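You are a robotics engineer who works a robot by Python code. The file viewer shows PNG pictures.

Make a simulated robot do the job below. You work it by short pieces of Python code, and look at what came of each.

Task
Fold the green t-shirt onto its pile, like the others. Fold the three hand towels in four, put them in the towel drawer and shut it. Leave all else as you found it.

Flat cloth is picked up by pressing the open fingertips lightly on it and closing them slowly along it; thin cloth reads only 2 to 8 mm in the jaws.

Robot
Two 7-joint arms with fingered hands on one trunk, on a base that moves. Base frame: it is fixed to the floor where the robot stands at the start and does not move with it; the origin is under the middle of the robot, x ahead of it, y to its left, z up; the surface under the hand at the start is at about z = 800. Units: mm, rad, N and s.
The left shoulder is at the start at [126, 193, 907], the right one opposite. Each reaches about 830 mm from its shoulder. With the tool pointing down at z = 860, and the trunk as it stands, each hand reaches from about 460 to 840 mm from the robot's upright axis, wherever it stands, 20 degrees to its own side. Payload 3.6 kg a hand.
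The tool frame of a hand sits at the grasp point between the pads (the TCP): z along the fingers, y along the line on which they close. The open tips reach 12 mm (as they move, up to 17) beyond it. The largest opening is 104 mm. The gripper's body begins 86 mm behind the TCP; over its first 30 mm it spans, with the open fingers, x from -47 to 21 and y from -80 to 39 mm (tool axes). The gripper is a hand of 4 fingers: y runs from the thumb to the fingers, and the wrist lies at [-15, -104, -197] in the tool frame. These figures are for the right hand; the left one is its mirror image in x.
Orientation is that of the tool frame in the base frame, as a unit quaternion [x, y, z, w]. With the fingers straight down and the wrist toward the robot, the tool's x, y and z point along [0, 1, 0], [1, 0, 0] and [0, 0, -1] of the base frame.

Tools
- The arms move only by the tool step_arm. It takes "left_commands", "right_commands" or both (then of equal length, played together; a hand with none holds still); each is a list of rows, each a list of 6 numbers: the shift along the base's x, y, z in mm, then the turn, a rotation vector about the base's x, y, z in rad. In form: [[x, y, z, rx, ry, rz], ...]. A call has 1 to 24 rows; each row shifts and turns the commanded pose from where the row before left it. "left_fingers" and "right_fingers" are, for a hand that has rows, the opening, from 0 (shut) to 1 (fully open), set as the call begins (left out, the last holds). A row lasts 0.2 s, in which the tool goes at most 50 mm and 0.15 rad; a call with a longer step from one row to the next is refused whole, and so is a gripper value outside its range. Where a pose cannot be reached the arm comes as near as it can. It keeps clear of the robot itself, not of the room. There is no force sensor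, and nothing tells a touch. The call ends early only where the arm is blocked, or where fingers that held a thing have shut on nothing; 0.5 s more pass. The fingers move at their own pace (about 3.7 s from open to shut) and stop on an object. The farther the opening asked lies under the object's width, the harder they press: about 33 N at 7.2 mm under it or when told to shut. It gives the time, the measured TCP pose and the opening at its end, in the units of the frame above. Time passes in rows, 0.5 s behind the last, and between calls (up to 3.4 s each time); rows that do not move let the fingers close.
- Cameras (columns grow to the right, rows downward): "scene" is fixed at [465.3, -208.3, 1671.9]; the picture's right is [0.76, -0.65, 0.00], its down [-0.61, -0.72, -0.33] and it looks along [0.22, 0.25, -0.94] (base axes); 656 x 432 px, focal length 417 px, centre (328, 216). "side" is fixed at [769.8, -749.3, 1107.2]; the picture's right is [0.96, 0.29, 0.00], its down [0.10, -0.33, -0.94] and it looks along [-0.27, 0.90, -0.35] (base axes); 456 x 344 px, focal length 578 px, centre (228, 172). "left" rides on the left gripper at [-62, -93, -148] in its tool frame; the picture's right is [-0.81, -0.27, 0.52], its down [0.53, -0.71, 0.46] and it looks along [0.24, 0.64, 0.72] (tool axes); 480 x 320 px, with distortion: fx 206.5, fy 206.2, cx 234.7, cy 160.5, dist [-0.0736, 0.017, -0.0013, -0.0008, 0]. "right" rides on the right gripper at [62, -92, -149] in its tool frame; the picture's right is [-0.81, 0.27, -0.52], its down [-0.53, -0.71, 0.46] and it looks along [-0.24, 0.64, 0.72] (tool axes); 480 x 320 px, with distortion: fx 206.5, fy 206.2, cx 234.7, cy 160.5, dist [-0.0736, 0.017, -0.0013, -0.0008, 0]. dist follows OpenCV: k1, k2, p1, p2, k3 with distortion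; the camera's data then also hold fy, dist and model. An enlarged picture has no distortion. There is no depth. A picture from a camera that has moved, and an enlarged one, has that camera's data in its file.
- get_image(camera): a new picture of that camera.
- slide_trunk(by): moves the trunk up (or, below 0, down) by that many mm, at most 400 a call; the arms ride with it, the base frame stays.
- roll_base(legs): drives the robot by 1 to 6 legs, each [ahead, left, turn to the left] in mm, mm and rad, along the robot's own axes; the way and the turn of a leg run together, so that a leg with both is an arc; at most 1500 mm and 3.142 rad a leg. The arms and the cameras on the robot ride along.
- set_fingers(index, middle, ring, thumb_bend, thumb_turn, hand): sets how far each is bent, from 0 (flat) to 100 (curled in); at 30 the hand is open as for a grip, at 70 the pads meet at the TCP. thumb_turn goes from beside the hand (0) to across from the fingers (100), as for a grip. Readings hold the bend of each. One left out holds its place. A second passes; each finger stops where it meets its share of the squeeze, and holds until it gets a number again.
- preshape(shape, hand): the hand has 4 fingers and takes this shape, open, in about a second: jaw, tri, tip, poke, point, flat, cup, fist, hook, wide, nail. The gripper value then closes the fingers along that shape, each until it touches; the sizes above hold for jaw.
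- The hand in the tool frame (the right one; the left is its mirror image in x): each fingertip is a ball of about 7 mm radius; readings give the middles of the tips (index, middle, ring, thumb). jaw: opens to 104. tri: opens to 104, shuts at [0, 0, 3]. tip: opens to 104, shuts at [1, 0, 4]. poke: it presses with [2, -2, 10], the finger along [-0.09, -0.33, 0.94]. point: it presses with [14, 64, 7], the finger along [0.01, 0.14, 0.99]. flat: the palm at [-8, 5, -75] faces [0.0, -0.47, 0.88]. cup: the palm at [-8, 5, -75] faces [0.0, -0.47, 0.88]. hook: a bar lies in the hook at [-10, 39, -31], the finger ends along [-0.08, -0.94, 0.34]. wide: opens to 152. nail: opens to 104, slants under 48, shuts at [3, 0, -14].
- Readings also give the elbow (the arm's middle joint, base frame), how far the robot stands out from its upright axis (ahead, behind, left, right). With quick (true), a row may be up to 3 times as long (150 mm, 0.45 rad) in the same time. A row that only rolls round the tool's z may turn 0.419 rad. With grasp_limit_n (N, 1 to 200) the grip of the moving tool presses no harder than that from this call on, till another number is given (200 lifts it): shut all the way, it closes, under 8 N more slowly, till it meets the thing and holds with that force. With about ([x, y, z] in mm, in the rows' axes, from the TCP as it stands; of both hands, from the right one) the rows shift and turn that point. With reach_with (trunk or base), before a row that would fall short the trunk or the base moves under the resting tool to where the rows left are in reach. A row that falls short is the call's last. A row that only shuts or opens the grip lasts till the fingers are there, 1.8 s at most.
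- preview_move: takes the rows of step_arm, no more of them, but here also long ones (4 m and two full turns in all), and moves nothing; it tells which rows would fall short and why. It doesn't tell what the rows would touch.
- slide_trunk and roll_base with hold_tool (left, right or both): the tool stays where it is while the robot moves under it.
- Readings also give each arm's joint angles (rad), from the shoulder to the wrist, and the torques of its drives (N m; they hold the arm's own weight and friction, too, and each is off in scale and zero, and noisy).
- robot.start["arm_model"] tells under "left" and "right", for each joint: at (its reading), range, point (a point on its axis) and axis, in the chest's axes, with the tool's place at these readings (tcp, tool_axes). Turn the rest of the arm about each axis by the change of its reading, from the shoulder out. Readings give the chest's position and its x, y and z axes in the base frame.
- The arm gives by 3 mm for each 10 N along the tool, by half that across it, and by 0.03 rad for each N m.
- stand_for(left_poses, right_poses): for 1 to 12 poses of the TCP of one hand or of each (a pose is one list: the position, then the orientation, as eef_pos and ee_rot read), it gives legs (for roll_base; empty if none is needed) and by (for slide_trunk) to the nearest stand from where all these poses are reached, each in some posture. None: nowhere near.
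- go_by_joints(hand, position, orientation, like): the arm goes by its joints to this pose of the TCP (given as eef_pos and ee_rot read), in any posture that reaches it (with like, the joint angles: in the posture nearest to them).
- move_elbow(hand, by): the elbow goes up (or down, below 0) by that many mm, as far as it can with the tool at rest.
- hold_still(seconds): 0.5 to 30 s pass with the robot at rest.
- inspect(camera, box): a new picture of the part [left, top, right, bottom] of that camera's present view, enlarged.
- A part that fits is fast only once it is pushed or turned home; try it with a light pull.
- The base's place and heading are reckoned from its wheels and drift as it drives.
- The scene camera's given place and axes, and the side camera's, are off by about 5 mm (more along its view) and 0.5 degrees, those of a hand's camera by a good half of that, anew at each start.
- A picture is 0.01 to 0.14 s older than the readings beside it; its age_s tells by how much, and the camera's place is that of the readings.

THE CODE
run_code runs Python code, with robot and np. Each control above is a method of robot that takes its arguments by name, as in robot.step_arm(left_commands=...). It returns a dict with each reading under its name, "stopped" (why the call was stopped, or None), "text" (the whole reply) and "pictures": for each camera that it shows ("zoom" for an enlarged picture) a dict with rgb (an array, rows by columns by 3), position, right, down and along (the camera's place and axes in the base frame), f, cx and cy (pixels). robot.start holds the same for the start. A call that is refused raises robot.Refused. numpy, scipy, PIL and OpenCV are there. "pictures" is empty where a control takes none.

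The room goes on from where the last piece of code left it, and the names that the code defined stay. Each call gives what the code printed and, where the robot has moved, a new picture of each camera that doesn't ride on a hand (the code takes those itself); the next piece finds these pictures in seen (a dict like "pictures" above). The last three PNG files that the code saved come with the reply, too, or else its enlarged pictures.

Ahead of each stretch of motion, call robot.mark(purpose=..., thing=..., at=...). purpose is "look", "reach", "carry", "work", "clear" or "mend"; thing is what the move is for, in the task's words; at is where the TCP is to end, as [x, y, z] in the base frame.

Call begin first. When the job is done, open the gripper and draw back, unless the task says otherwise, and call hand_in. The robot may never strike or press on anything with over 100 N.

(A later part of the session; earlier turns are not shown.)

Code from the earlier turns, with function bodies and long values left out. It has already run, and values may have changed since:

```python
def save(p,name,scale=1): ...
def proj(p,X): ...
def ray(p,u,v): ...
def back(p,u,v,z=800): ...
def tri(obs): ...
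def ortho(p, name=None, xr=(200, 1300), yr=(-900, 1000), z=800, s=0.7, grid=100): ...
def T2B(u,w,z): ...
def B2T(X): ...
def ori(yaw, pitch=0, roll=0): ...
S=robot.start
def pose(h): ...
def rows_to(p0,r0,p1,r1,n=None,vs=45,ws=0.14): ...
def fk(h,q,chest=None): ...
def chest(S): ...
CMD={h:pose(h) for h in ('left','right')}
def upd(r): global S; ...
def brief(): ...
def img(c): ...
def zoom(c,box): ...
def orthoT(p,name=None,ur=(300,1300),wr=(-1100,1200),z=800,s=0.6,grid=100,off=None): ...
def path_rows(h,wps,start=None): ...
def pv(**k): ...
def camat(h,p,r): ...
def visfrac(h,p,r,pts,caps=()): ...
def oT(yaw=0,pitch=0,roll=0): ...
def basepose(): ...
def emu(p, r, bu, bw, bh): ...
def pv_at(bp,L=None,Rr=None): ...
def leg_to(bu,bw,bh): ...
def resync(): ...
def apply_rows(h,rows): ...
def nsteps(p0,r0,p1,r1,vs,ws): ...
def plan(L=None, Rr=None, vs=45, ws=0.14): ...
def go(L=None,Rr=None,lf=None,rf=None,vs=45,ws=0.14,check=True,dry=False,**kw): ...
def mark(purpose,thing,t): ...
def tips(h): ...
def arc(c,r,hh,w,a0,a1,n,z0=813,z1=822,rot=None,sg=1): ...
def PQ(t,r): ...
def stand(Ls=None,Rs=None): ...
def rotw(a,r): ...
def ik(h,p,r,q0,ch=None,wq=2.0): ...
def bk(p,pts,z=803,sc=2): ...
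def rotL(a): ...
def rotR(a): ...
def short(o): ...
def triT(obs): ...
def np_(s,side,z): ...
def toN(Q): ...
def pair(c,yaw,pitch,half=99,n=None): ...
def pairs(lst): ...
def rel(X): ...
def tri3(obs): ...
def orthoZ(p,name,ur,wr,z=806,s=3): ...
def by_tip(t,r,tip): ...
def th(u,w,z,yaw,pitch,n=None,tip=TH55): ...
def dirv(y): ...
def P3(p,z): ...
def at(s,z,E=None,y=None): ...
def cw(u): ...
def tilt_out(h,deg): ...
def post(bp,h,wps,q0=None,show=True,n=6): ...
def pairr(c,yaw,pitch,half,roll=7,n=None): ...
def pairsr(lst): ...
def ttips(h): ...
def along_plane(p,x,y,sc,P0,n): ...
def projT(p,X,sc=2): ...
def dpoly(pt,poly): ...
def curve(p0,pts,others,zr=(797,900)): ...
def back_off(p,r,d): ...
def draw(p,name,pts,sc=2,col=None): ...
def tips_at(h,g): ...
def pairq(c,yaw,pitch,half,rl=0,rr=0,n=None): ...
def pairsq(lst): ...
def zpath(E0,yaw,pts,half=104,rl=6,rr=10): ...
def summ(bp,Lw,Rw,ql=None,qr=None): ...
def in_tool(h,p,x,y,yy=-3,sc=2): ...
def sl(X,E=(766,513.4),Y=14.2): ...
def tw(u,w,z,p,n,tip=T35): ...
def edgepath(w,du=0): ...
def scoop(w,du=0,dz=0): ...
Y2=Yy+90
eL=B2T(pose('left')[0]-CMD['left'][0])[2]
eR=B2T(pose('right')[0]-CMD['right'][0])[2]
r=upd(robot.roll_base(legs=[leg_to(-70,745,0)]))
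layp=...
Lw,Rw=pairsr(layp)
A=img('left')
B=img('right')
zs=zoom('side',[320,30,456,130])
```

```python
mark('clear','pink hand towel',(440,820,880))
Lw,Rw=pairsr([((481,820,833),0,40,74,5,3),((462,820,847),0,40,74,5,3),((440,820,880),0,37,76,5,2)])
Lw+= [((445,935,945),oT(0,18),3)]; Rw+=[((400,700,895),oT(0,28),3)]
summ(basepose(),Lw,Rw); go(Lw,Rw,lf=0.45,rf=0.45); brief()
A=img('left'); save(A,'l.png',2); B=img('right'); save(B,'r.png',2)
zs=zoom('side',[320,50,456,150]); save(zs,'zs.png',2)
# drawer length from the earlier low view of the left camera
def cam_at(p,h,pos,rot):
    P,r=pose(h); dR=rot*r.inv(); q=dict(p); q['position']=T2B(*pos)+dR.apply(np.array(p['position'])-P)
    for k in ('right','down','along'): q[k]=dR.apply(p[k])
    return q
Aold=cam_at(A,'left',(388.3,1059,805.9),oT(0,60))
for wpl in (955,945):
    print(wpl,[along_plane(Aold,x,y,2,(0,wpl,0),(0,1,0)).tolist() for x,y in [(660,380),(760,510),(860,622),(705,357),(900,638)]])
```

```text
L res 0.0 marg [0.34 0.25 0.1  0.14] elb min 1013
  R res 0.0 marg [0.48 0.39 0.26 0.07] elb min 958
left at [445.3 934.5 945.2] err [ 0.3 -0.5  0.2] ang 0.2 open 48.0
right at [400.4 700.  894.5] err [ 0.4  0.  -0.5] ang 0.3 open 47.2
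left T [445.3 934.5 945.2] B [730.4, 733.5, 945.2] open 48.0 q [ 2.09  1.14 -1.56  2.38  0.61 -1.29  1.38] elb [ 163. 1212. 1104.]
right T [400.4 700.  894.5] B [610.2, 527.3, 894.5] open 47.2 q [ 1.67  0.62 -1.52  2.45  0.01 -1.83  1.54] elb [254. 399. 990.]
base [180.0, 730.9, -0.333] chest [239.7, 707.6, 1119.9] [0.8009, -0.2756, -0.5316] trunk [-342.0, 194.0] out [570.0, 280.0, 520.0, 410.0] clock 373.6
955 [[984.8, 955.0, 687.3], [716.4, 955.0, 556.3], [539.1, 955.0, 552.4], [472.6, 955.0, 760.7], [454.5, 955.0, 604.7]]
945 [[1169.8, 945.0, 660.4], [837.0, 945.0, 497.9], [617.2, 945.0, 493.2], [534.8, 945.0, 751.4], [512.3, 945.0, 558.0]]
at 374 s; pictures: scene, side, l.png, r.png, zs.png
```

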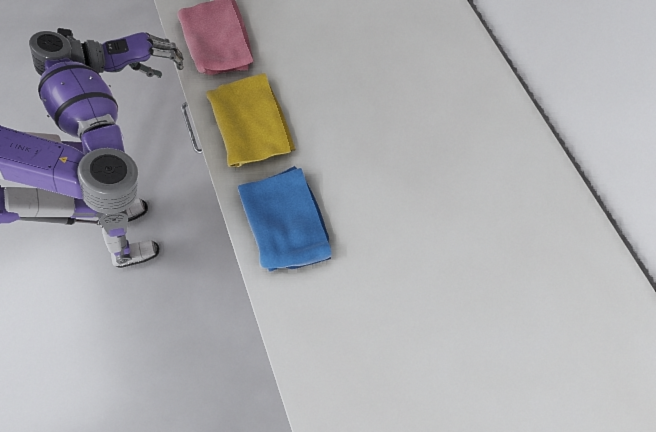

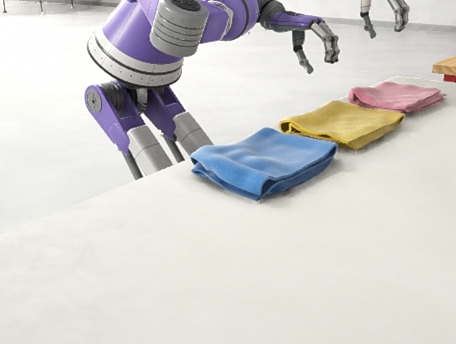

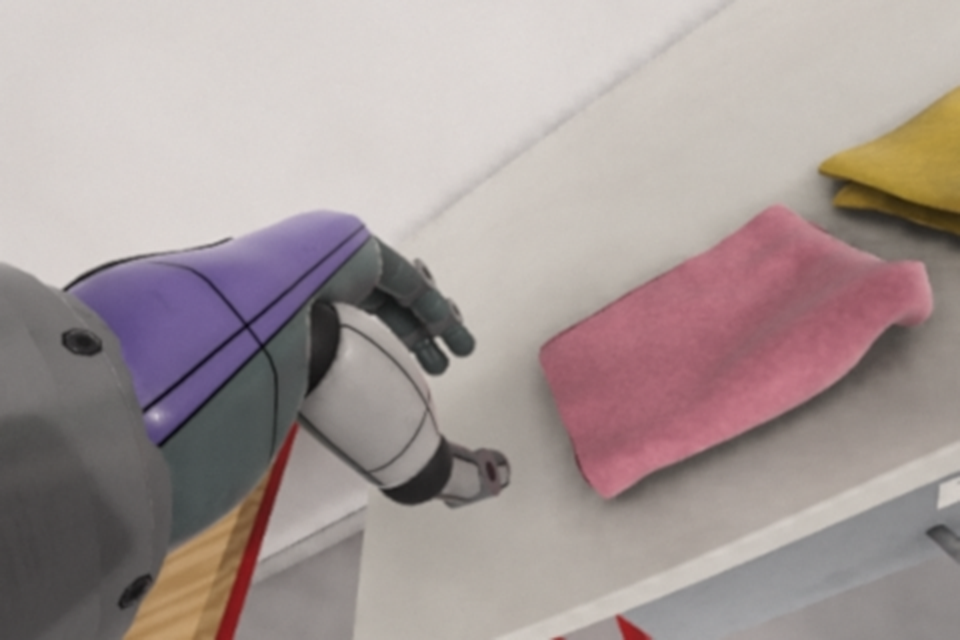

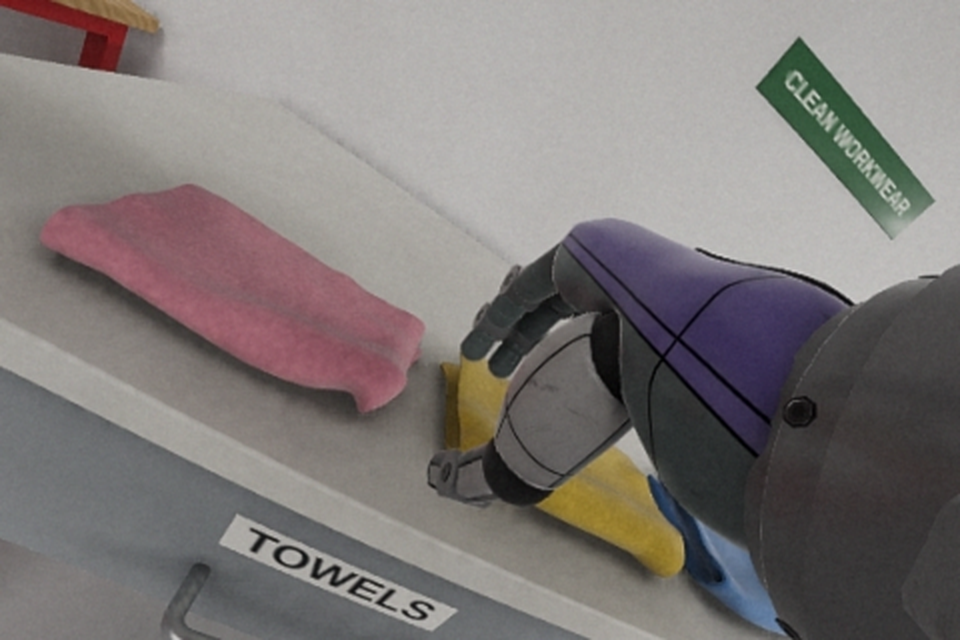

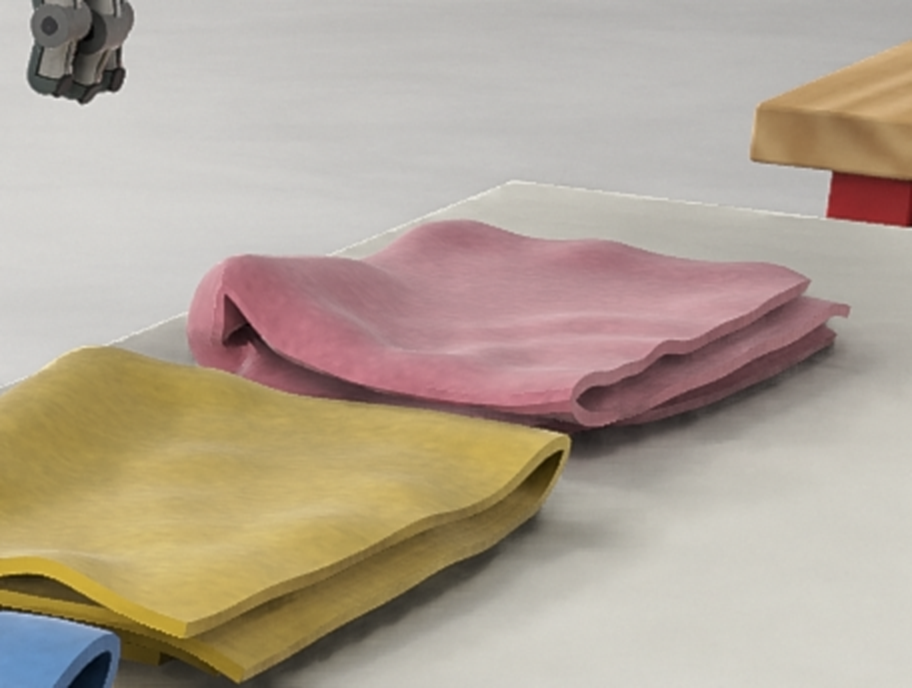

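```python
zc=zoom('scene',[160,85,250,170]); save(zc,'zc.png',1)
zb=zoom('right',[50,240,170,320]); save(zb,'zb.png',2)
za=zoom('left',[400,220,480,310]); save(za,'za.png',1)
print('post base',triT([(A,934,531),(B,201,570)]))
print('table edge',bk(B,[(0,318),(300,482),(585,637)],801),bk(A,[(500,637),(955,442)],801))
print('front bottom',along_plane(B,0,540,2,(408,0,0),(1,0,0)),along_plane(B,150,610,2,(408,0,0),(1,0,0)),along_plane(A,800,612,2,(408,0,0),(1,0,0)))
print('label',along_plane(B,237,515,2,(407,0,0),(1,0,0)),along_plane(B,432,631,2,(407,0,0),(1,0,0)))
```

```text
post base (array([415.6, 756.7, 665.1]), array([1.9, 1.9]))
table edge [[406.8 892.7 801. ]
 [402.1 738.4 801. ]
 [385.7 544.7 801. ]] [[ 407.2 1019.3  801. ]
 [ 406.2  761.1  801. ]]
front bottom [408.  869.8 627.7] [408.  770.1 613.4] [408.  857.6 630.1]
label [407.  755.7 748.8] [407.  603.2 717.9]
at 374 s; pictures: zc.png, zb.png, za.png
```

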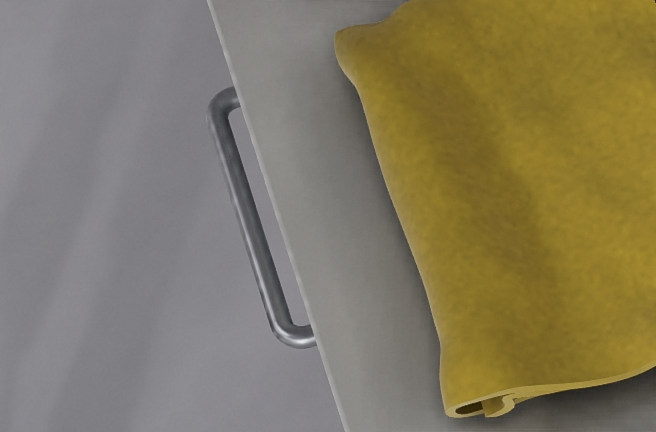

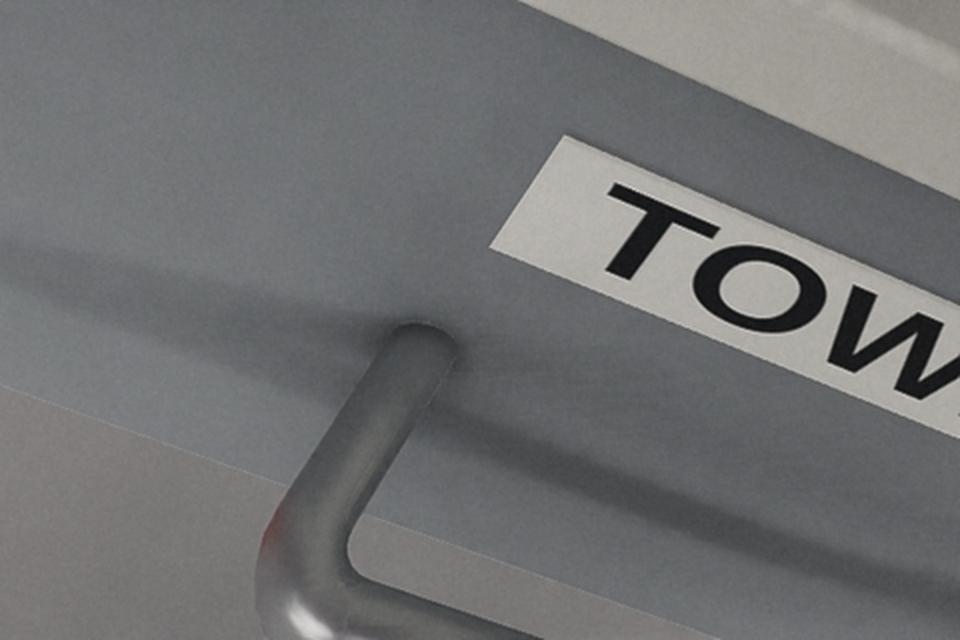

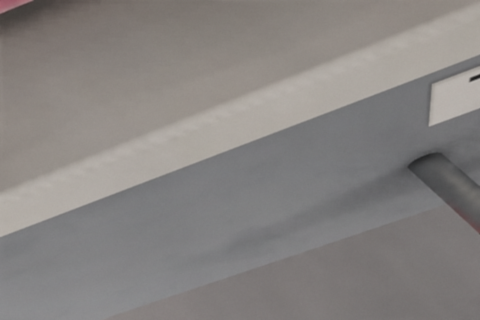

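```python
print('post base',triT([(zb,424,342)]+[(A,934,531)]), tri3([(zb,424,342,2),(za,428,165,1)]))
print('corner',tri3([(zb,305,605,2),(zc,219,106,1)]))
print('scene table edge',bk(zc,[(208,2),(343,430)],801,sc=1))
for z in (660,670,680): print(z,'bar scene',bk(zc,[(219,110),(284,330)],z,sc=1).tolist(),'B',bk(zb,[(305,605),(424,342)],z).tolist())
for p in (55,65,75):
    r_=oT(0,p); g=by_tip((373,682,670),r_,(-8,0,-10))
    Rw=[((345,690,830),oT(0,45)),(back_off(*g,55),r_),g,((g[0][0]-80,g[0][1],g[0][2]),r_)]
    print(p,np.round(g[0])); _,q=post(basepose(),'right',Rw); print([B2T(x).round() for x in fk('right',q,chest(S))[2]]); go(None,Rw,dry=True)
```

```text
post base (array([415.1, 757.3, 668.5]), array([2.4, 2.4])) (array([413.8, 757.2, 671.2]), array([2.2, 2.2]))
corner (array([377.8, 748.8, 664.3]), array([1.4, 1.4]))
scene table edge [[404.7 700.8 801. ]
 [403.2 452.5 801. ]]
660 bar scene [[375.5, 748.6, 660.0], [372.9, 601.4, 660.0]] B [[380.9, 749.4, 660.0], [421.6, 755.5, 660.0]]
670 bar scene [[376.8, 740.8, 670.0], [374.2, 595.0, 670.0]] B [[376.8, 749.8, 670.0], [416.3, 755.7, 670.0]]
680 bar scene [[378.1, 733.0, 680.0], [375.6, 588.7, 680.0]] B [[372.7, 750.2, 680.0], [410.9, 755.9, 680.0]]
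55 [381. 690. 664.]
   r [345 690 830] res 0.0 q [ 1.47  0.6  -1.96  2.39 -0.76 -1.93  1.68] marg 0.08 elbz 932
   r [336. 690. 696.] res 0.0 q [ 1.24  0.47 -2.1   1.81 -1.04 -1.87  2.04] marg 0.13 elbz 874
   r [381. 690. 664.] res 0.0 q [ 1.25  0.42 -2.06  1.6  -0.97 -1.75  2.17] marg 0.26 elbz 873
   r [301. 690. 664.] res 0.0 q [ 1.14  0.42 -2.14  1.7  -1.09 -1.92  2.1 ] marg 0.09 elbz 855
[array([   9.,  623., 1109.]), array([   9.,  555., 1109.]), array([  57.,  516., 1038.]), array([160., 450., 855.]), array([143., 516., 786.]), array([ 80., 675., 692.]), array([135., 675., 694.])]
10 ['every row is in reach']
65 [382. 690. 666.]
   r [345 690 830] res 0.0 q [ 1.47  0.6  -1.96  2.39 -0.76 -1.93  1.68] marg 0.08 elbz 932
   r [332. 690. 689.] res 0.0 q [ 1.18  0.4  -2.14  1.61 -1.17 -1.96  2.12] marg 0.05 elbz 858
   r [382. 690. 666.] res 0.0 q [ 1.2   0.35 -2.09  1.42 -1.09 -1.84  2.25] marg 0.17 elbz 859
   r [302. 690. 666.] res 0.0 q [ 1.1   0.36 -2.16  1.52 -1.2  -2.    2.16] marg 0.01 elbz 843
[array([   9.,  623., 1109.]), array([   9.,  555., 1109.]), array([  55.,  522., 1034.]), array([151., 468., 844.]), array([138., 527., 768.]), array([ 79., 675., 654.]), array([133., 675., 666.])]
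11 ['every row is in reach']
75 [383. 690. 667.]
   r [345 690 830] res 0.0 q [ 1.47  0.6  -1.96  2.39 -0.76 -1.93  1.68] marg 0.08 elbz 932
   r [330. 690. 682.] res 0.0 q [ 1.09  0.33 -2.1   1.36 -1.31 -2.01  2.2 ] marg 0.00 elbz 840
   r [383. 690. 667.] res 0.0 q [ 1.12  0.28 -2.05  1.19 -1.23 -1.89  2.33] marg 0.11 elbz 842
   r [303. 690. 667.] res 0.0 q [ 1.    0.32 -2.05  1.31 -1.39 -2.01  2.21] marg 0.00 elbz 828
[array([   9.,  623., 1109.]), array([   9.,  555., 1109.]), array([  47.,  525., 1029.]), array([126., 481., 828.]), array([122., 532., 747.]), array([ 85., 675., 618.]), array([136., 675., 638.])]
11 ['every row is in reach']
at 374 s; pictures: scene, side
```

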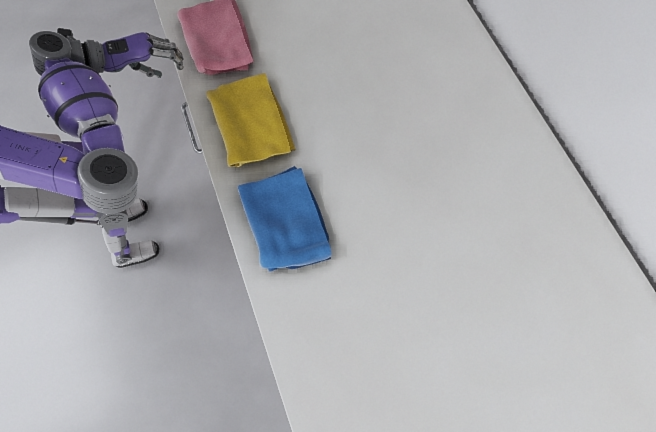

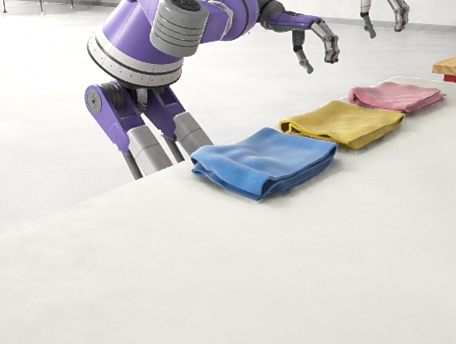

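```python
rH=oT(0,65); gH=by_tip((377.5,679,668),rH,(-6,0,-9)); print(np.round(gH[0],1))
mark('reach','towel drawer',gH[0])
go(None,[((348,690,835),oT(0,45)),((330,687,740),oT(0,60)),(back_off(*gH,40),rH)],rf=0.42); brief()
B=img('right'); draw(B,'r.png',[((377.5,w,668),'red') for w in (620,650,679,710,740)]+[((415,757,668),'blue')])
zc=zoom('scene',[140,85,230,170]); save(zc,'zc.png',1)
```

```text
[385.7 685.  664.2]
right at [350.1 684.3 680.9] err [ 0.7 -0.7 -0.2] ang 0.3 open 44.5
left T [445.4 934.6 945.1] B [730.6, 733.6, 945.1] open 48.0 q [ 2.09  1.14 -1.56  2.38  0.61 -1.29  1.38] elb [ 163. 1212. 1104.]
right T [350.1 684.3 680.9] B [557.5, 529.2, 680.9] open 44.5 q [ 1.    0.48 -1.82  1.54 -1.36 -1.71  2.11] elb [126. 438. 844.]
base [180.0, 730.9, -0.333] chest [239.5, 707.7, 1120.9] [0.8015, -0.2759, -0.5306] trunk [-342.0, 194.0] out [570.0, 280.0, 520.0, 380.0] clock 375.7
at 376 s; pictures: scene, side, r.png, zc.png
```

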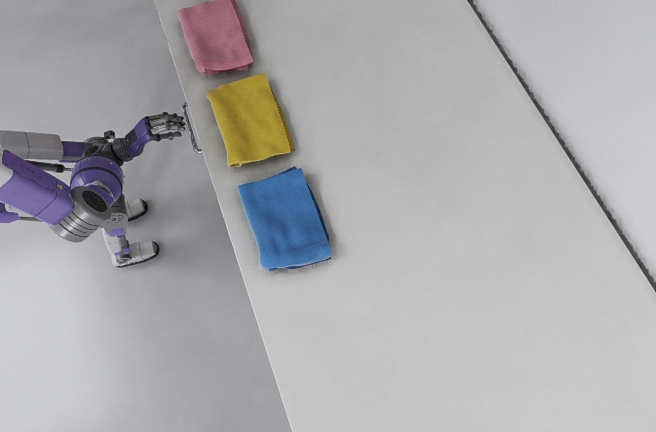

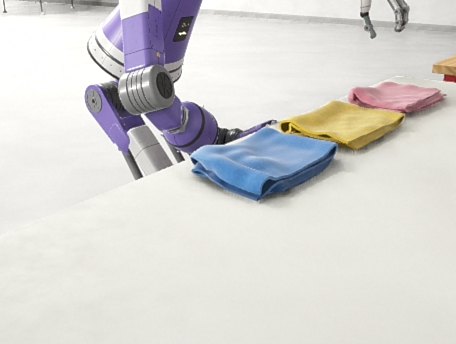

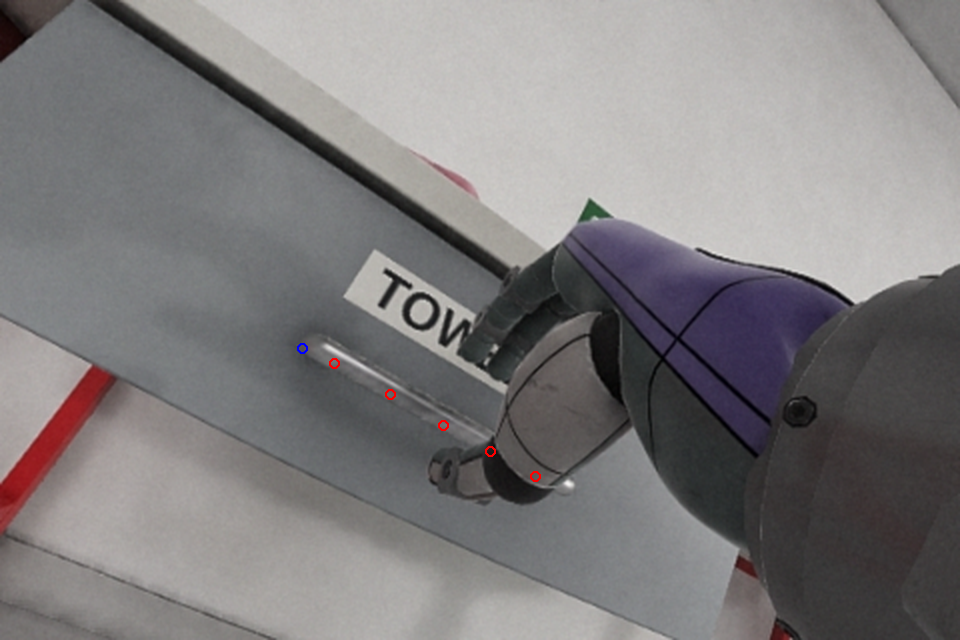

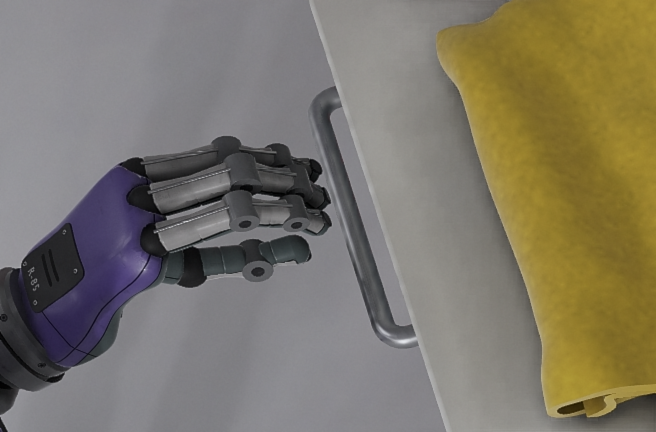

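```python
bp_=[along_plane(B,x,y,2,(378,0,0),(1,0,0)) for x,y in [(328,349),(385,381),(450,417),(565,486)]]; print(bp_)
print('front',[along_plane(B,x,y,2,(414,0,0),(1,0,0)).tolist() for x,y in [(88,3),(0,318),(400,517),(675,637),(737,555)]])
zb_=float(np.mean([p[2] for p in bp_[:3]])); gH=by_tip((378,679,zb_),rH,(-6,0,-9)); print(np.round(gH[0],1))
go(None,[gH+(3,)]); 
go(None,[gH+(9,)],rf=0); print(ttips('right')); brief()
B=img('right'); save(B,'r.png',2); zc=zoom('scene',[140,85,230,170]); save(zc,'zc.png',1)
```

```text
[array([378. , 746.3, 671.8]), array([378. , 715.5, 672.2]), array([378. , 677.7, 672.7]), array([378. , 598.9, 670.5])]
front [[414.0, 948.3, 763.7], [414.0, 878.3, 610.4], [414.0, 663.9, 612.7], [414.0, 432.1, 614.7], [414.0, 395.4, 689.2]]
[386.2 685.  668.4]
right at [386.8 684.3 668. ] err [ 0.6 -0.7 -0.4] ang 0.2 open 44.5
right at [388.2 684.  665.6] err [ 2.  -1.  -2.8] ang 0.3 open 0.0
[[  6.    2.5   2.9]
 [ -9.   -3.9   1.3]
 [-27.   -0.    0.2]
 [  0.1  -6.1   2. ]]
left T [446.  934.7 944.7] B [731.2, 733.5, 944.7] open 48.0 q [ 2.09  1.14 -1.56  2.38  0.61 -1.29  1.38] elb [ 163. 1212. 1104.]
right T [388.2 684.  665.6] B [593.3, 516.2, 665.6] open 0.0 q [ 1.02  0.44 -1.78  1.41 -1.33 -1.63  2.2 ] elb [136. 450. 844.]
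base [180.0, 730.9, -0.333] chest [240.2, 707.5, 1120.8] [0.8011, -0.2757, -0.5313] trunk [-342.0, 194.0] out [570.0, 280.0, 520.0, 370.0] clock 380.0
at 380 s; pictures: scene, side, r.png, zc.png
```

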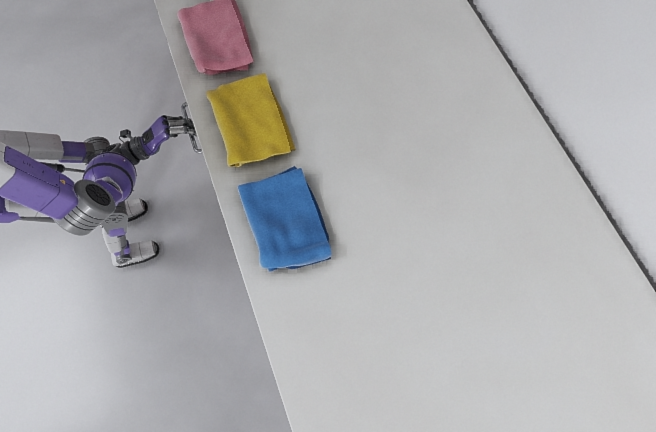

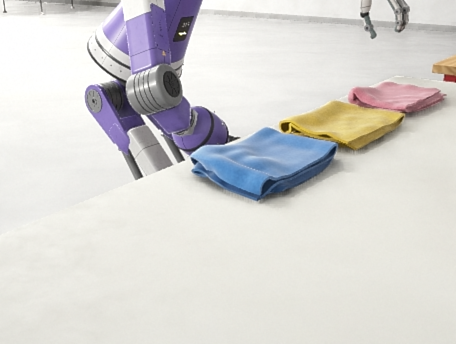

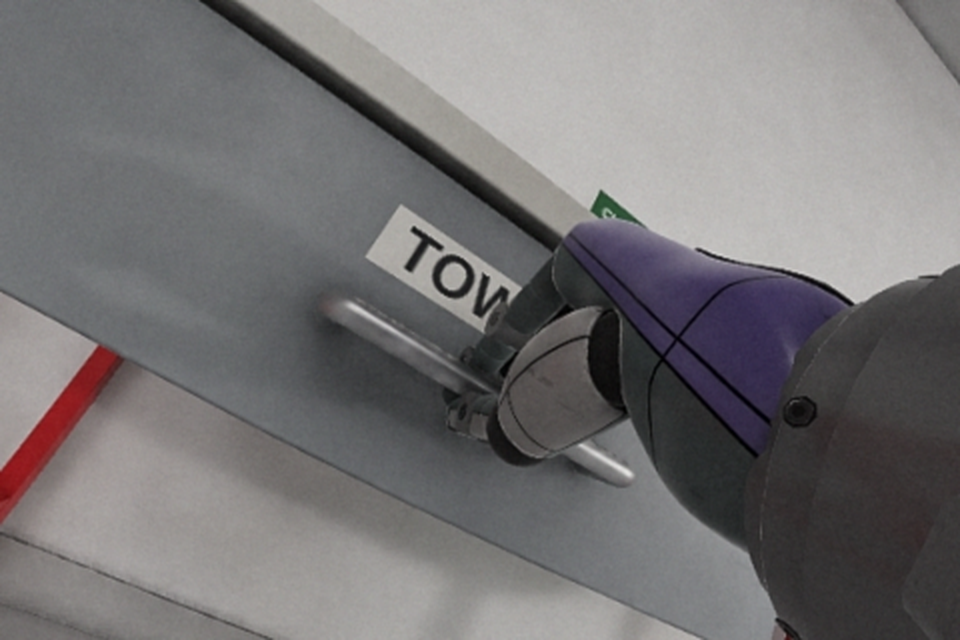

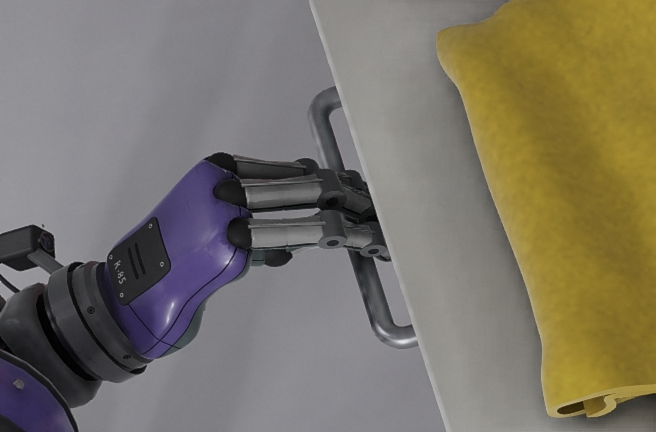

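```python
mark('work','towel drawer',(100,685,667))
g0=np.array(gH[0])
go(None,[((g0[0]-12,685,666.5),rH,3),((g0[0]-70,685,666.5),rH,4)]); print(ttips('right')); 
zc=zoom('scene',[110,20,270,240]); save(zc,'zc.png',2)
```

```text
right at [317.4 684.6 665.4] err [ 1.3 -0.4 -1.1] ang 0.3 open 0.0
[[  5.8   1.8   4.1]
 [ -9.   -3.9   1.3]
 [-27.5  -0.5  -1.2]
 [  0.1  -6.1   2. ]]
at 382 s; pictures: scene, side, zc.png
```

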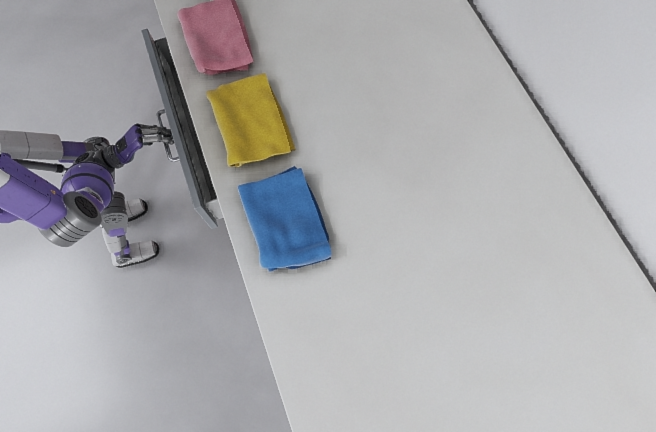

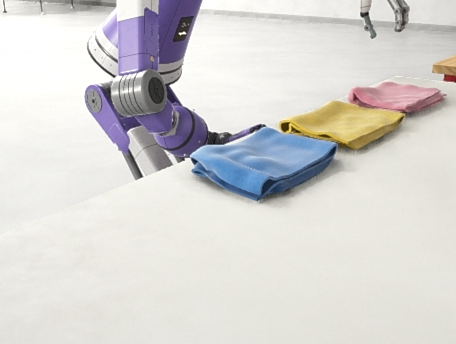

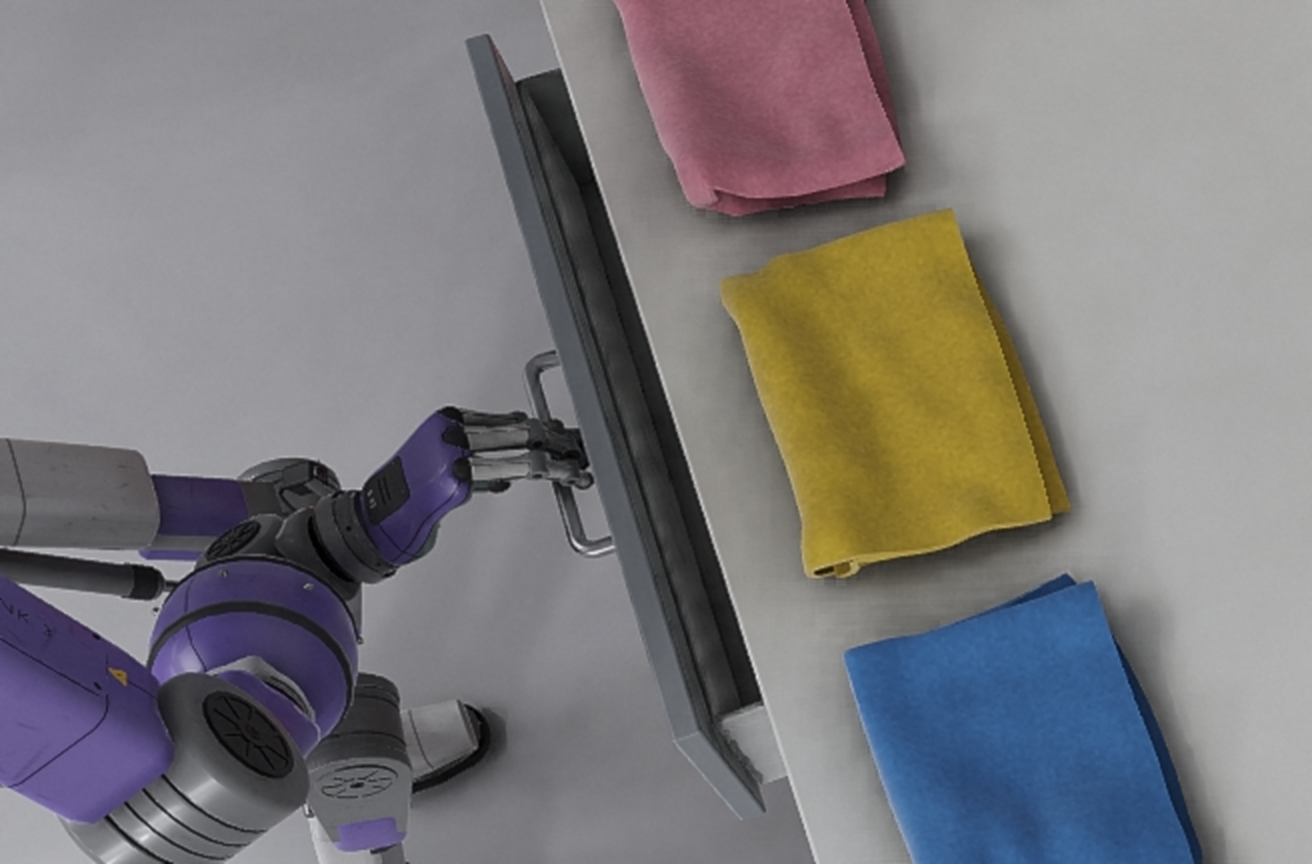

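```python
p_before=pose('right')[0].copy(); b0=np.array(basepose())
r=upd(robot.roll_base(legs=[[-190,1,0]])); print(r['stopped']); b1=np.array(basepose()); print(b1-b0, B2T(pose('right')[0]-p_before)); resync(); brief(); print(ttips('right'))
zc=zoom('scene',[50,20,270,260]); save(zc,'zc.png',2)
```

```text
None
[-1.95455559e+02 -1.93245968e+00  5.72957795e-02] [-193.73393472    1.00624911   -0.5       ]
left T [251.3 936.1 944.9] B [548.0, 799.5, 944.9] open 48.0 q [ 2.09  1.14 -1.57  2.38  0.6  -1.29  1.38] elb [ -33. 1212. 1104.]
right T [123.7 685.6 664.9] B [344.4, 605.6, 664.9] open 0.0 q [ 0.89  0.46 -1.78  1.5  -1.45 -1.73  2.13] elb [-94. 442. 832.]
base [-5.1, 794.1, -0.332] chest [57.1, 771.3, 1121.1] [0.8027, -0.2723, -0.5307] trunk [-343.0, 194.0] out [570.0, 280.0, 520.0, 380.0] clock 385.5
[[  6.3   0.6   2.4]
 [ -9.4  -4.3   1. ]
 [-26.6  -3.3  -1.9]
 [  0.9  -6.4   1.5]]
at 386 s; pictures: scene, side, zc.png
```

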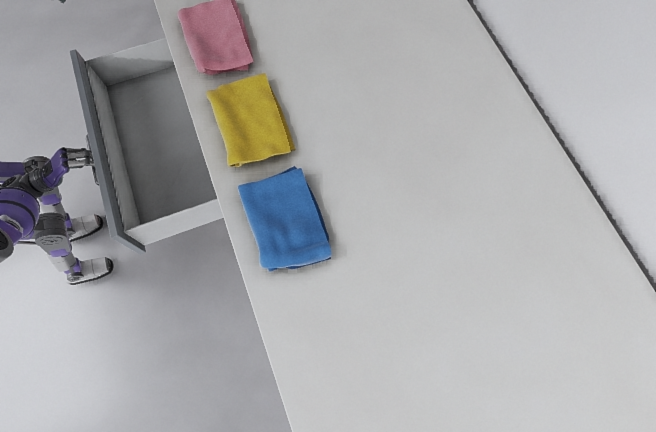

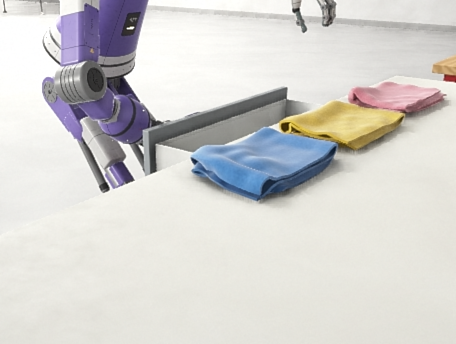

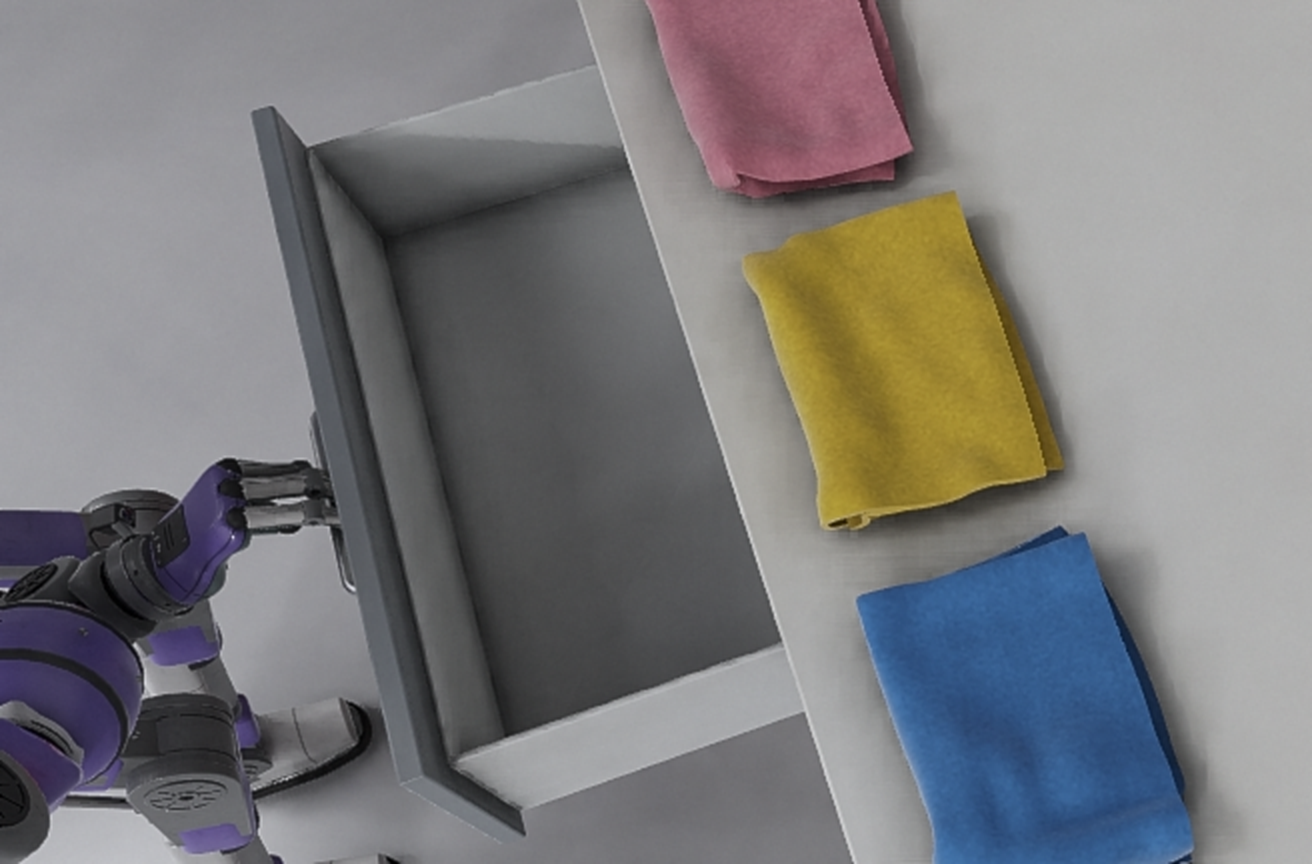

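```python
zs=zoom('side',[125,70,345,195]); save(zs,'zs.png',2)
print('front panel top corners',bk(zc,[(251,110),(272,106),(402,784),(422,777)],764))
for z in (735,742,750): print(z,'side tops',bk(zc,[(310,148),(594,66),(455,761),(780,642)],z)[:,:2].tolist())
for z in (620,628,636): print(z,'floor',bk(zc,[(385,239),(625,166),(505,733)],z)[:,:2].tolist(),'outer bottom',bk(zc,[(526,807),(803,712)],z)[:,:2].tolist())
```

```text
front panel top corners [[148.7 950.1 764. ]
 [164.  948.2 764. ]
 [148.7 387.5 764. ]
 [161.3 387.5 764. ]]
735 side tops [[173.1, 929.5], [393.8, 927.6], [172.6, 404.2], [394.0, 408.1]]
742 side tops [[175.6, 922.2], [394.7, 920.3], [175.1, 400.9], [394.8, 404.7]]
750 side tops [[178.5, 913.9], [395.7, 912.1], [178.0, 397.1], [395.8, 400.9]]
620 floor [[173.6, 932.8], [378.8, 932.7], [170.4, 467.1]] outer bottom [[172.1, 405.7], [380.3, 403.2]]
628 floor [[176.1, 925.4], [379.8, 925.2], [173.0, 463.2]] outer bottom [[174.6, 402.3], [381.2, 399.8]]
636 floor [[178.7, 918.0], [380.8, 917.8], [175.6, 459.3]] outer bottom [[177.2, 398.9], [382.2, 396.4]]
at 386 s; pictures: zs.png
```

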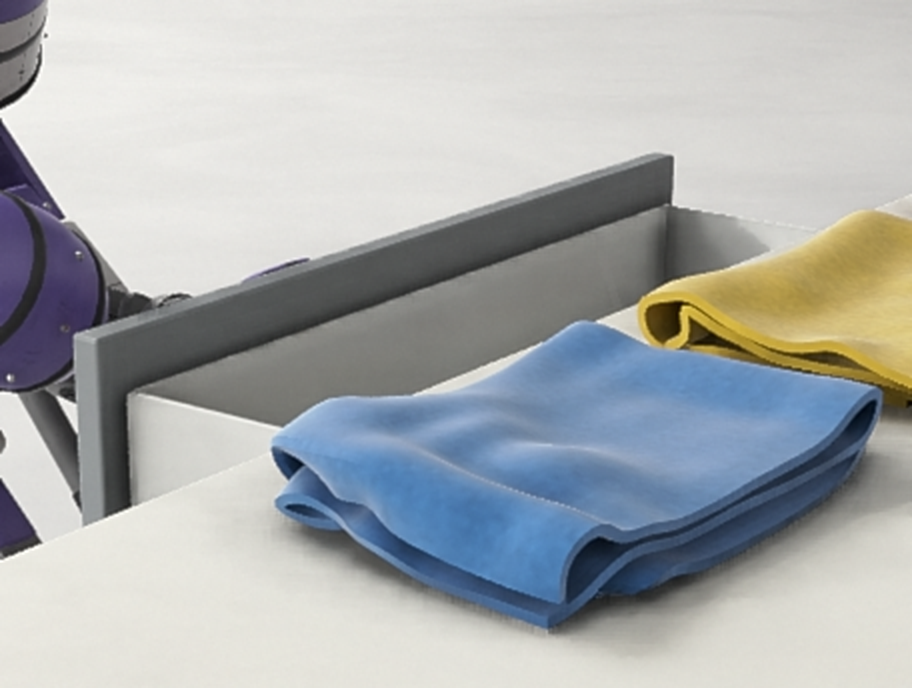

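```python
pR=B2T(CMD['right'][0]); rR=CMD['right'][1]
for dd in (25,40,55):
    print(dd); go(None,[((pR[0]-dd,pR[1],pR[2]),rR)],dry=True); post(basepose(),'right',[((pR[0]-dd,pR[1],pR[2]),rR)])
def pick_wps(w,un=460): return [((un+22,w,860),oT(0,12)),((un+22,w,821),oT(0,12)),((392,w,821),oT(0,12)),((388,w,813),oT(0,48)),((420,w,900),oT(0,35)),((420,w,1000),oT(0,25))]
def lay_wps(sg,w_edge,uc=272,pe=28):
    # sg=+1: fingers point left, hand moves right
    return [((uc,w_edge-sg*s,z),oT(90*sg,p)) for s,z,p in [(25,960,25),(25,800,30),(40,758,32),(90,728,32),(125,695,30),(150,665,pe),(160,648,pe)]]
qmid=np.array([1.9,0.7,-1.55,1.9,0.3,-1.3,1.5])
for b in [(-268,747,0),(-268,681,0),(-215,681,0)]:
    print(b)
    for h,wp in [('right',pick_wps(562)+lay_wps(1,940)),('left',pick_wps(820)+lay_wps(-1,422)),('right',pick_wps(303)+lay_wps(1,770,pe=20))]:
        o,q=post(b,h,wp,qmid,show=False); o=np.array(o); print('  ',h,'res',o[:,0].round().tolist(),'marg',o[:,1].round(2).tolist(),'elb',o[:,2].round().tolist())
```

```text
25
1 ['every row is in reach']
   r [ 99. 686. 665.] res 0.0 q [ 0.85  0.47 -1.81  1.52 -1.49 -1.77  2.11] marg 0.24 elbz 829
40
1 ['every row is in reach']
   r [ 84. 686. 665.] res 0.0 q [ 0.83  0.47 -1.82  1.53 -1.51 -1.8   2.1 ] marg 0.21 elbz 827
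55
2 ['every row is in reach']
   r [ 69. 686. 665.] res 0.0 q [ 0.8   0.47 -1.83  1.53 -1.53 -1.82  2.08] marg 0.19 elbz 825
(-268, 747, 0)
   right res [0.0, 0.0, 0.0, 0.0, 0.0, 0.0, 0.0, 0.0, 0.0, 0.0, 0.0, 0.0, 0.0] marg [0.99, 0.97, 0.85, 0.77, 0.72, 0.75, 0.65, 0.59, 0.57, 0.65, 0.68, 0.67, 0.64] elb [1066.0, 1048.0, 1046.0, 969.0, 1038.0, 1103.0, 1046.0, 946.0, 923.0, 911.0, 906.0, 902.0, 900.0]
   left res [0.0, 0.0, 0.0, 0.0, 0.0, 0.0, 0.0, 0.0, 0.0, 0.0, 0.0, 0.0, 2.0] marg [0.74, 0.71, 0.89, 0.81, 0.78, 0.76, 0.2, 0.09, 0.04, 0.22, 0.27, 0.25, 0.16] elb [1059.0, 1040.0, 1033.0, 963.0, 1033.0, 1102.0, 1055.0, 975.0, 971.0, 933.0, 923.0, 924.0, 936.0]
   right res [0.0, 0.0, 0.0, 0.0, 0.0, 0.0, 0.0, 0.0, 0.0, 0.0, 0.0, 0.0, 0.0] marg [0.55, 0.42, 1.17, 1.17, 1.11, 1.15, 0.85, 0.88, 0.83, 0.77, 0.74, 0.79, 0.76] elb [1061.0, 1043.0, 1056.0, 918.0, 1025.0, 1067.0, 1007.0, 928.0, 912.0, 910.0, 910.0, 916.0, 913.0]
(-268, 681, 0)
   right res [0.0, 0.0, 0.0, 0.0, 0.0, 0.0, 0.0, 0.0, 0.0, 0.0, 0.0, 0.0, 0.0] marg [0.86, 0.83, 0.87, 0.79, 0.74, 0.77, 0.44, 0.38, 0.37, 0.47, 0.5, 0.5, 0.48] elb [1062.0, 1043.0, 1038.0, 965.0, 1035.0, 1102.0, 1048.0, 951.0, 930.0, 913.0, 906.0, 903.0, 902.0]
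   left res [0.0, 0.0, 0.0, 0.0, 0.0, 0.0, 0.0, 0.0, 0.0, 0.0, 0.0, 0.0, 0.0] marg [0.89, 0.86, 0.87, 0.78, 0.73, 0.76, 0.44, 0.37, 0.36, 0.46, 0.5, 0.49, 0.46] elb [1063.0, 1044.0, 1040.0, 965.0, 1035.0, 1102.0, 1048.0, 952.0, 931.0, 914.0, 907.0, 904.0, 903.0]
   right res [0.0, 0.0, 0.0, 0.0, 0.0, 0.0, 0.0, 0.0, 0.0, 0.0, 0.0, 0.0, 0.0] marg [0.87, 0.81, 1.07, 0.99, 0.93, 0.97, 0.89, 0.82, 0.8, 0.76, 0.75, 0.86, 0.85] elb [1068.0, 1050.0, 1061.0, 906.0, 1030.0, 1081.0, 1024.0, 936.0, 916.0, 910.0, 907.0, 915.0, 911.0]
(-215, 681, 0)
   right res [0.0, 0.0, 0.0, 0.0, 0.0, 0.0, 0.0, 0.0, 0.0, 0.0, 0.0, 0.0, 0.0] marg [0.98, 0.98, 0.64, 0.59, 0.51, 0.53, 0.54, 0.51, 0.52, 0.62, 0.66, 0.68, 0.67] elb [1061.0, 1042.0, 1037.0, 969.0, 1037.0, 1102.0, 1053.0, 942.0, 913.0, 898.0, 890.0, 884.0, 879.0]
   left res [0.0, 0.0, 0.0, 0.0, 0.0, 0.0, 0.0, 0.0, 0.0, 0.0, 0.0, 0.0, 0.0] marg [1.02, 1.0, 0.63, 0.59, 0.51, 0.53, 0.54, 0.51, 0.51, 0.61, 0.66, 0.67, 0.66] elb [1063.0, 1044.0, 1040.0, 971.0, 1038.0, 1103.0, 1053.0, 942.0, 913.0, 898.0, 890.0, 885.0, 880.0]
   right res [0.0, 0.0, 0.0, 0.0, 0.0, 0.0, 0.0, 0.0, 0.0, 0.0, 0.0, 0.0, 0.0] marg [0.96, 0.95, 0.84, 0.63, 0.71, 0.73, 0.74, 0.81, 0.73, 0.66, 0.64, 0.77, 0.75] elb [1081.0, 1066.0, 1076.0, 1017.0, 1071.0, 1106.0, 1051.0, 951.0, 925.0, 918.0, 913.0, 924.0, 918.0]
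at 386 s; pictures: scene, side
```

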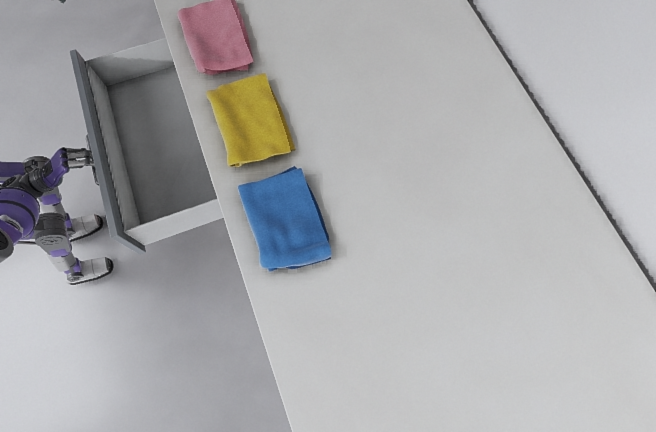

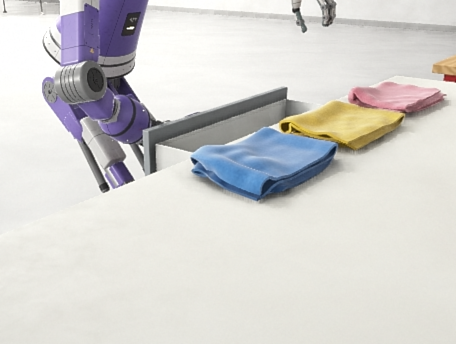

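```python
mark('work','towel drawer',(79,686,665))
go(None,[((pR[0]-45,pR[1],pR[2]),rR,5)]); print(ttips('right'))
pR=B2T(pose('right')[0])
ret=[((pR[0]-1,pR[1],pR[2]+3),rR,6),((pR[0]-32,pR[1],pR[2]+18),rR,2),((pR[0]-28,pR[1]-15,760),oT(0,62),2),((pR[0]+5,pR[1]-35,830),oT(0,58),2),((230,625,890),oT(0,50)),((360,620,900),oT(0,22))]
post(basepose(),'right',ret); go(None,ret,dry=True)
```

```text
right at [ 80.4 685.7 664.5] err [ 1.7  0.1 -0.4] ang 0.2 open 0.0
[[  6.6   2.1   4.1]
 [ -9.4  -4.3   1. ]
 [-26.4  -3.5  -2.3]
 [ -0.1  -4.9   1.7]]
   r [ 79. 686. 668.] res 0.0 q [ 0.75  0.48 -1.72  1.54 -1.58 -1.73  2.08] marg 0.27 elbz 825
   r [ 48. 686. 682.] res 0.0 q [ 0.71  0.51 -1.75  1.63 -1.63 -1.78  2.02] marg 0.23 elbz 826
   r [ 52. 671. 760.] res 0.0 q [ 0.75  0.67 -1.75  2.04 -1.61 -1.74  1.77] marg 0.27 elbz 851
   r [ 85. 651. 830.] res 0.0 q [ 0.85  0.81 -1.69  2.37 -1.45 -1.66  1.59] marg 0.14 elbz 882
   r [230 625 890] res 0.0 q [ 1.22  0.91 -1.37  2.42 -0.7  -1.45  1.52] marg 0.09 elbz 944
   r [360 620 900] res 0.0 q [ 1.62  0.76 -1.16  1.96  0.32 -1.29  1.17] marg 0.55 elbz 1001
20 ['every row is in reach']
at 387 s; pictures: scene, side
```

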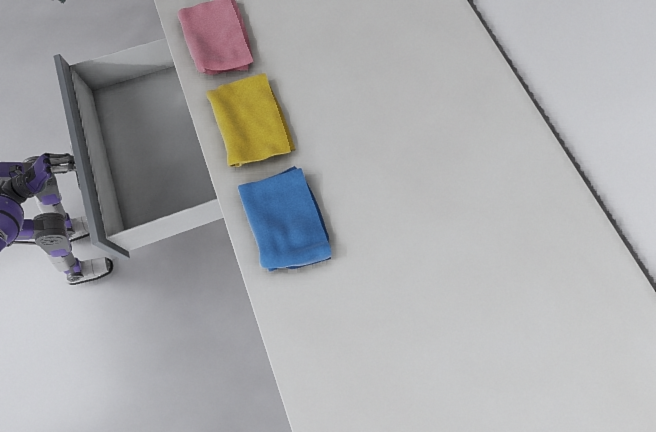

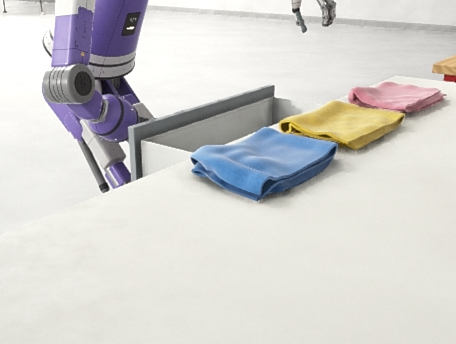

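```python
wp=pick_wps(820)+lay_wps(-1,422,uc=262)
_=post(basepose(),'left',wp); go(wp,None,dry=True)
print(short(pv_at((-268,681,0),[(T2B(*w[0]),w[1]) for w in wp[3:]],None)))
```

```text
l [482 820 860] res 0.0 q [ 1.99  0.32 -1.59  1.09  0.75 -0.91  1.07] marg 0.72 elbz 1067
   l [482 820 821] res 0.0 q [ 1.93  0.3  -1.61  1.04  0.7  -0.84  1.1 ] marg 0.70 elbz 1047
   l [392 820 821] res 0.0 q [ 1.9   0.51 -1.63  1.58  0.53 -1.09  1.36] marg 0.92 elbz 1044
   l [388 820 813] res 0.0 q [ 1.64  0.54 -1.71  1.67 -0.51 -1.22  1.89] marg 0.79 elbz 973
   l [420 820 900] res 0.0 q [ 1.9   0.57 -1.61  1.72  0.07 -1.14  1.57] marg 0.79 elbz 1045
   l [ 420  820 1000] res 0.0 q [ 2.14  0.55 -1.5   1.69  0.57 -1.21  1.28] marg 0.79 elbz 1114
   l [262 447 960] res 0.1 q [ 1.92 -0.18 -1.23  0.94  1.82 -0.83 -0.73] marg 0.22 elbz 1056
   l [262 447 800] res 0.0 q [ 1.59 -0.27 -1.14  0.65  1.91 -0.77 -1.29] marg 0.13 elbz 968
   l [262 462 758] res 0.0 q [ 1.52 -0.3  -1.06  0.5   1.97 -0.81 -1.53] marg 0.10 elbz 954
   l [262 512 728] res 0.0 q [ 1.43 -0.15 -1.06  0.66  1.97 -0.83 -1.54] marg 0.25 elbz 926
   l [262 547 695] res 0.0 q [ 1.4  -0.1  -1.06  0.64  1.98 -0.86 -1.61] marg 0.30 elbz 915
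   l [262 572 665] res 0.0 q [ 1.39 -0.1  -1.04  0.55  1.99 -0.9  -1.7 ] marg 0.31 elbz 912
   l [262 582 648] res 0.0 q [ 1.39 -0.14 -1.    0.39  2.02 -0.95 -1.82] marg 0.26 elbz 917
44 ['every row is in reach']
['ok']
at 387 s; pictures: scene, side
```

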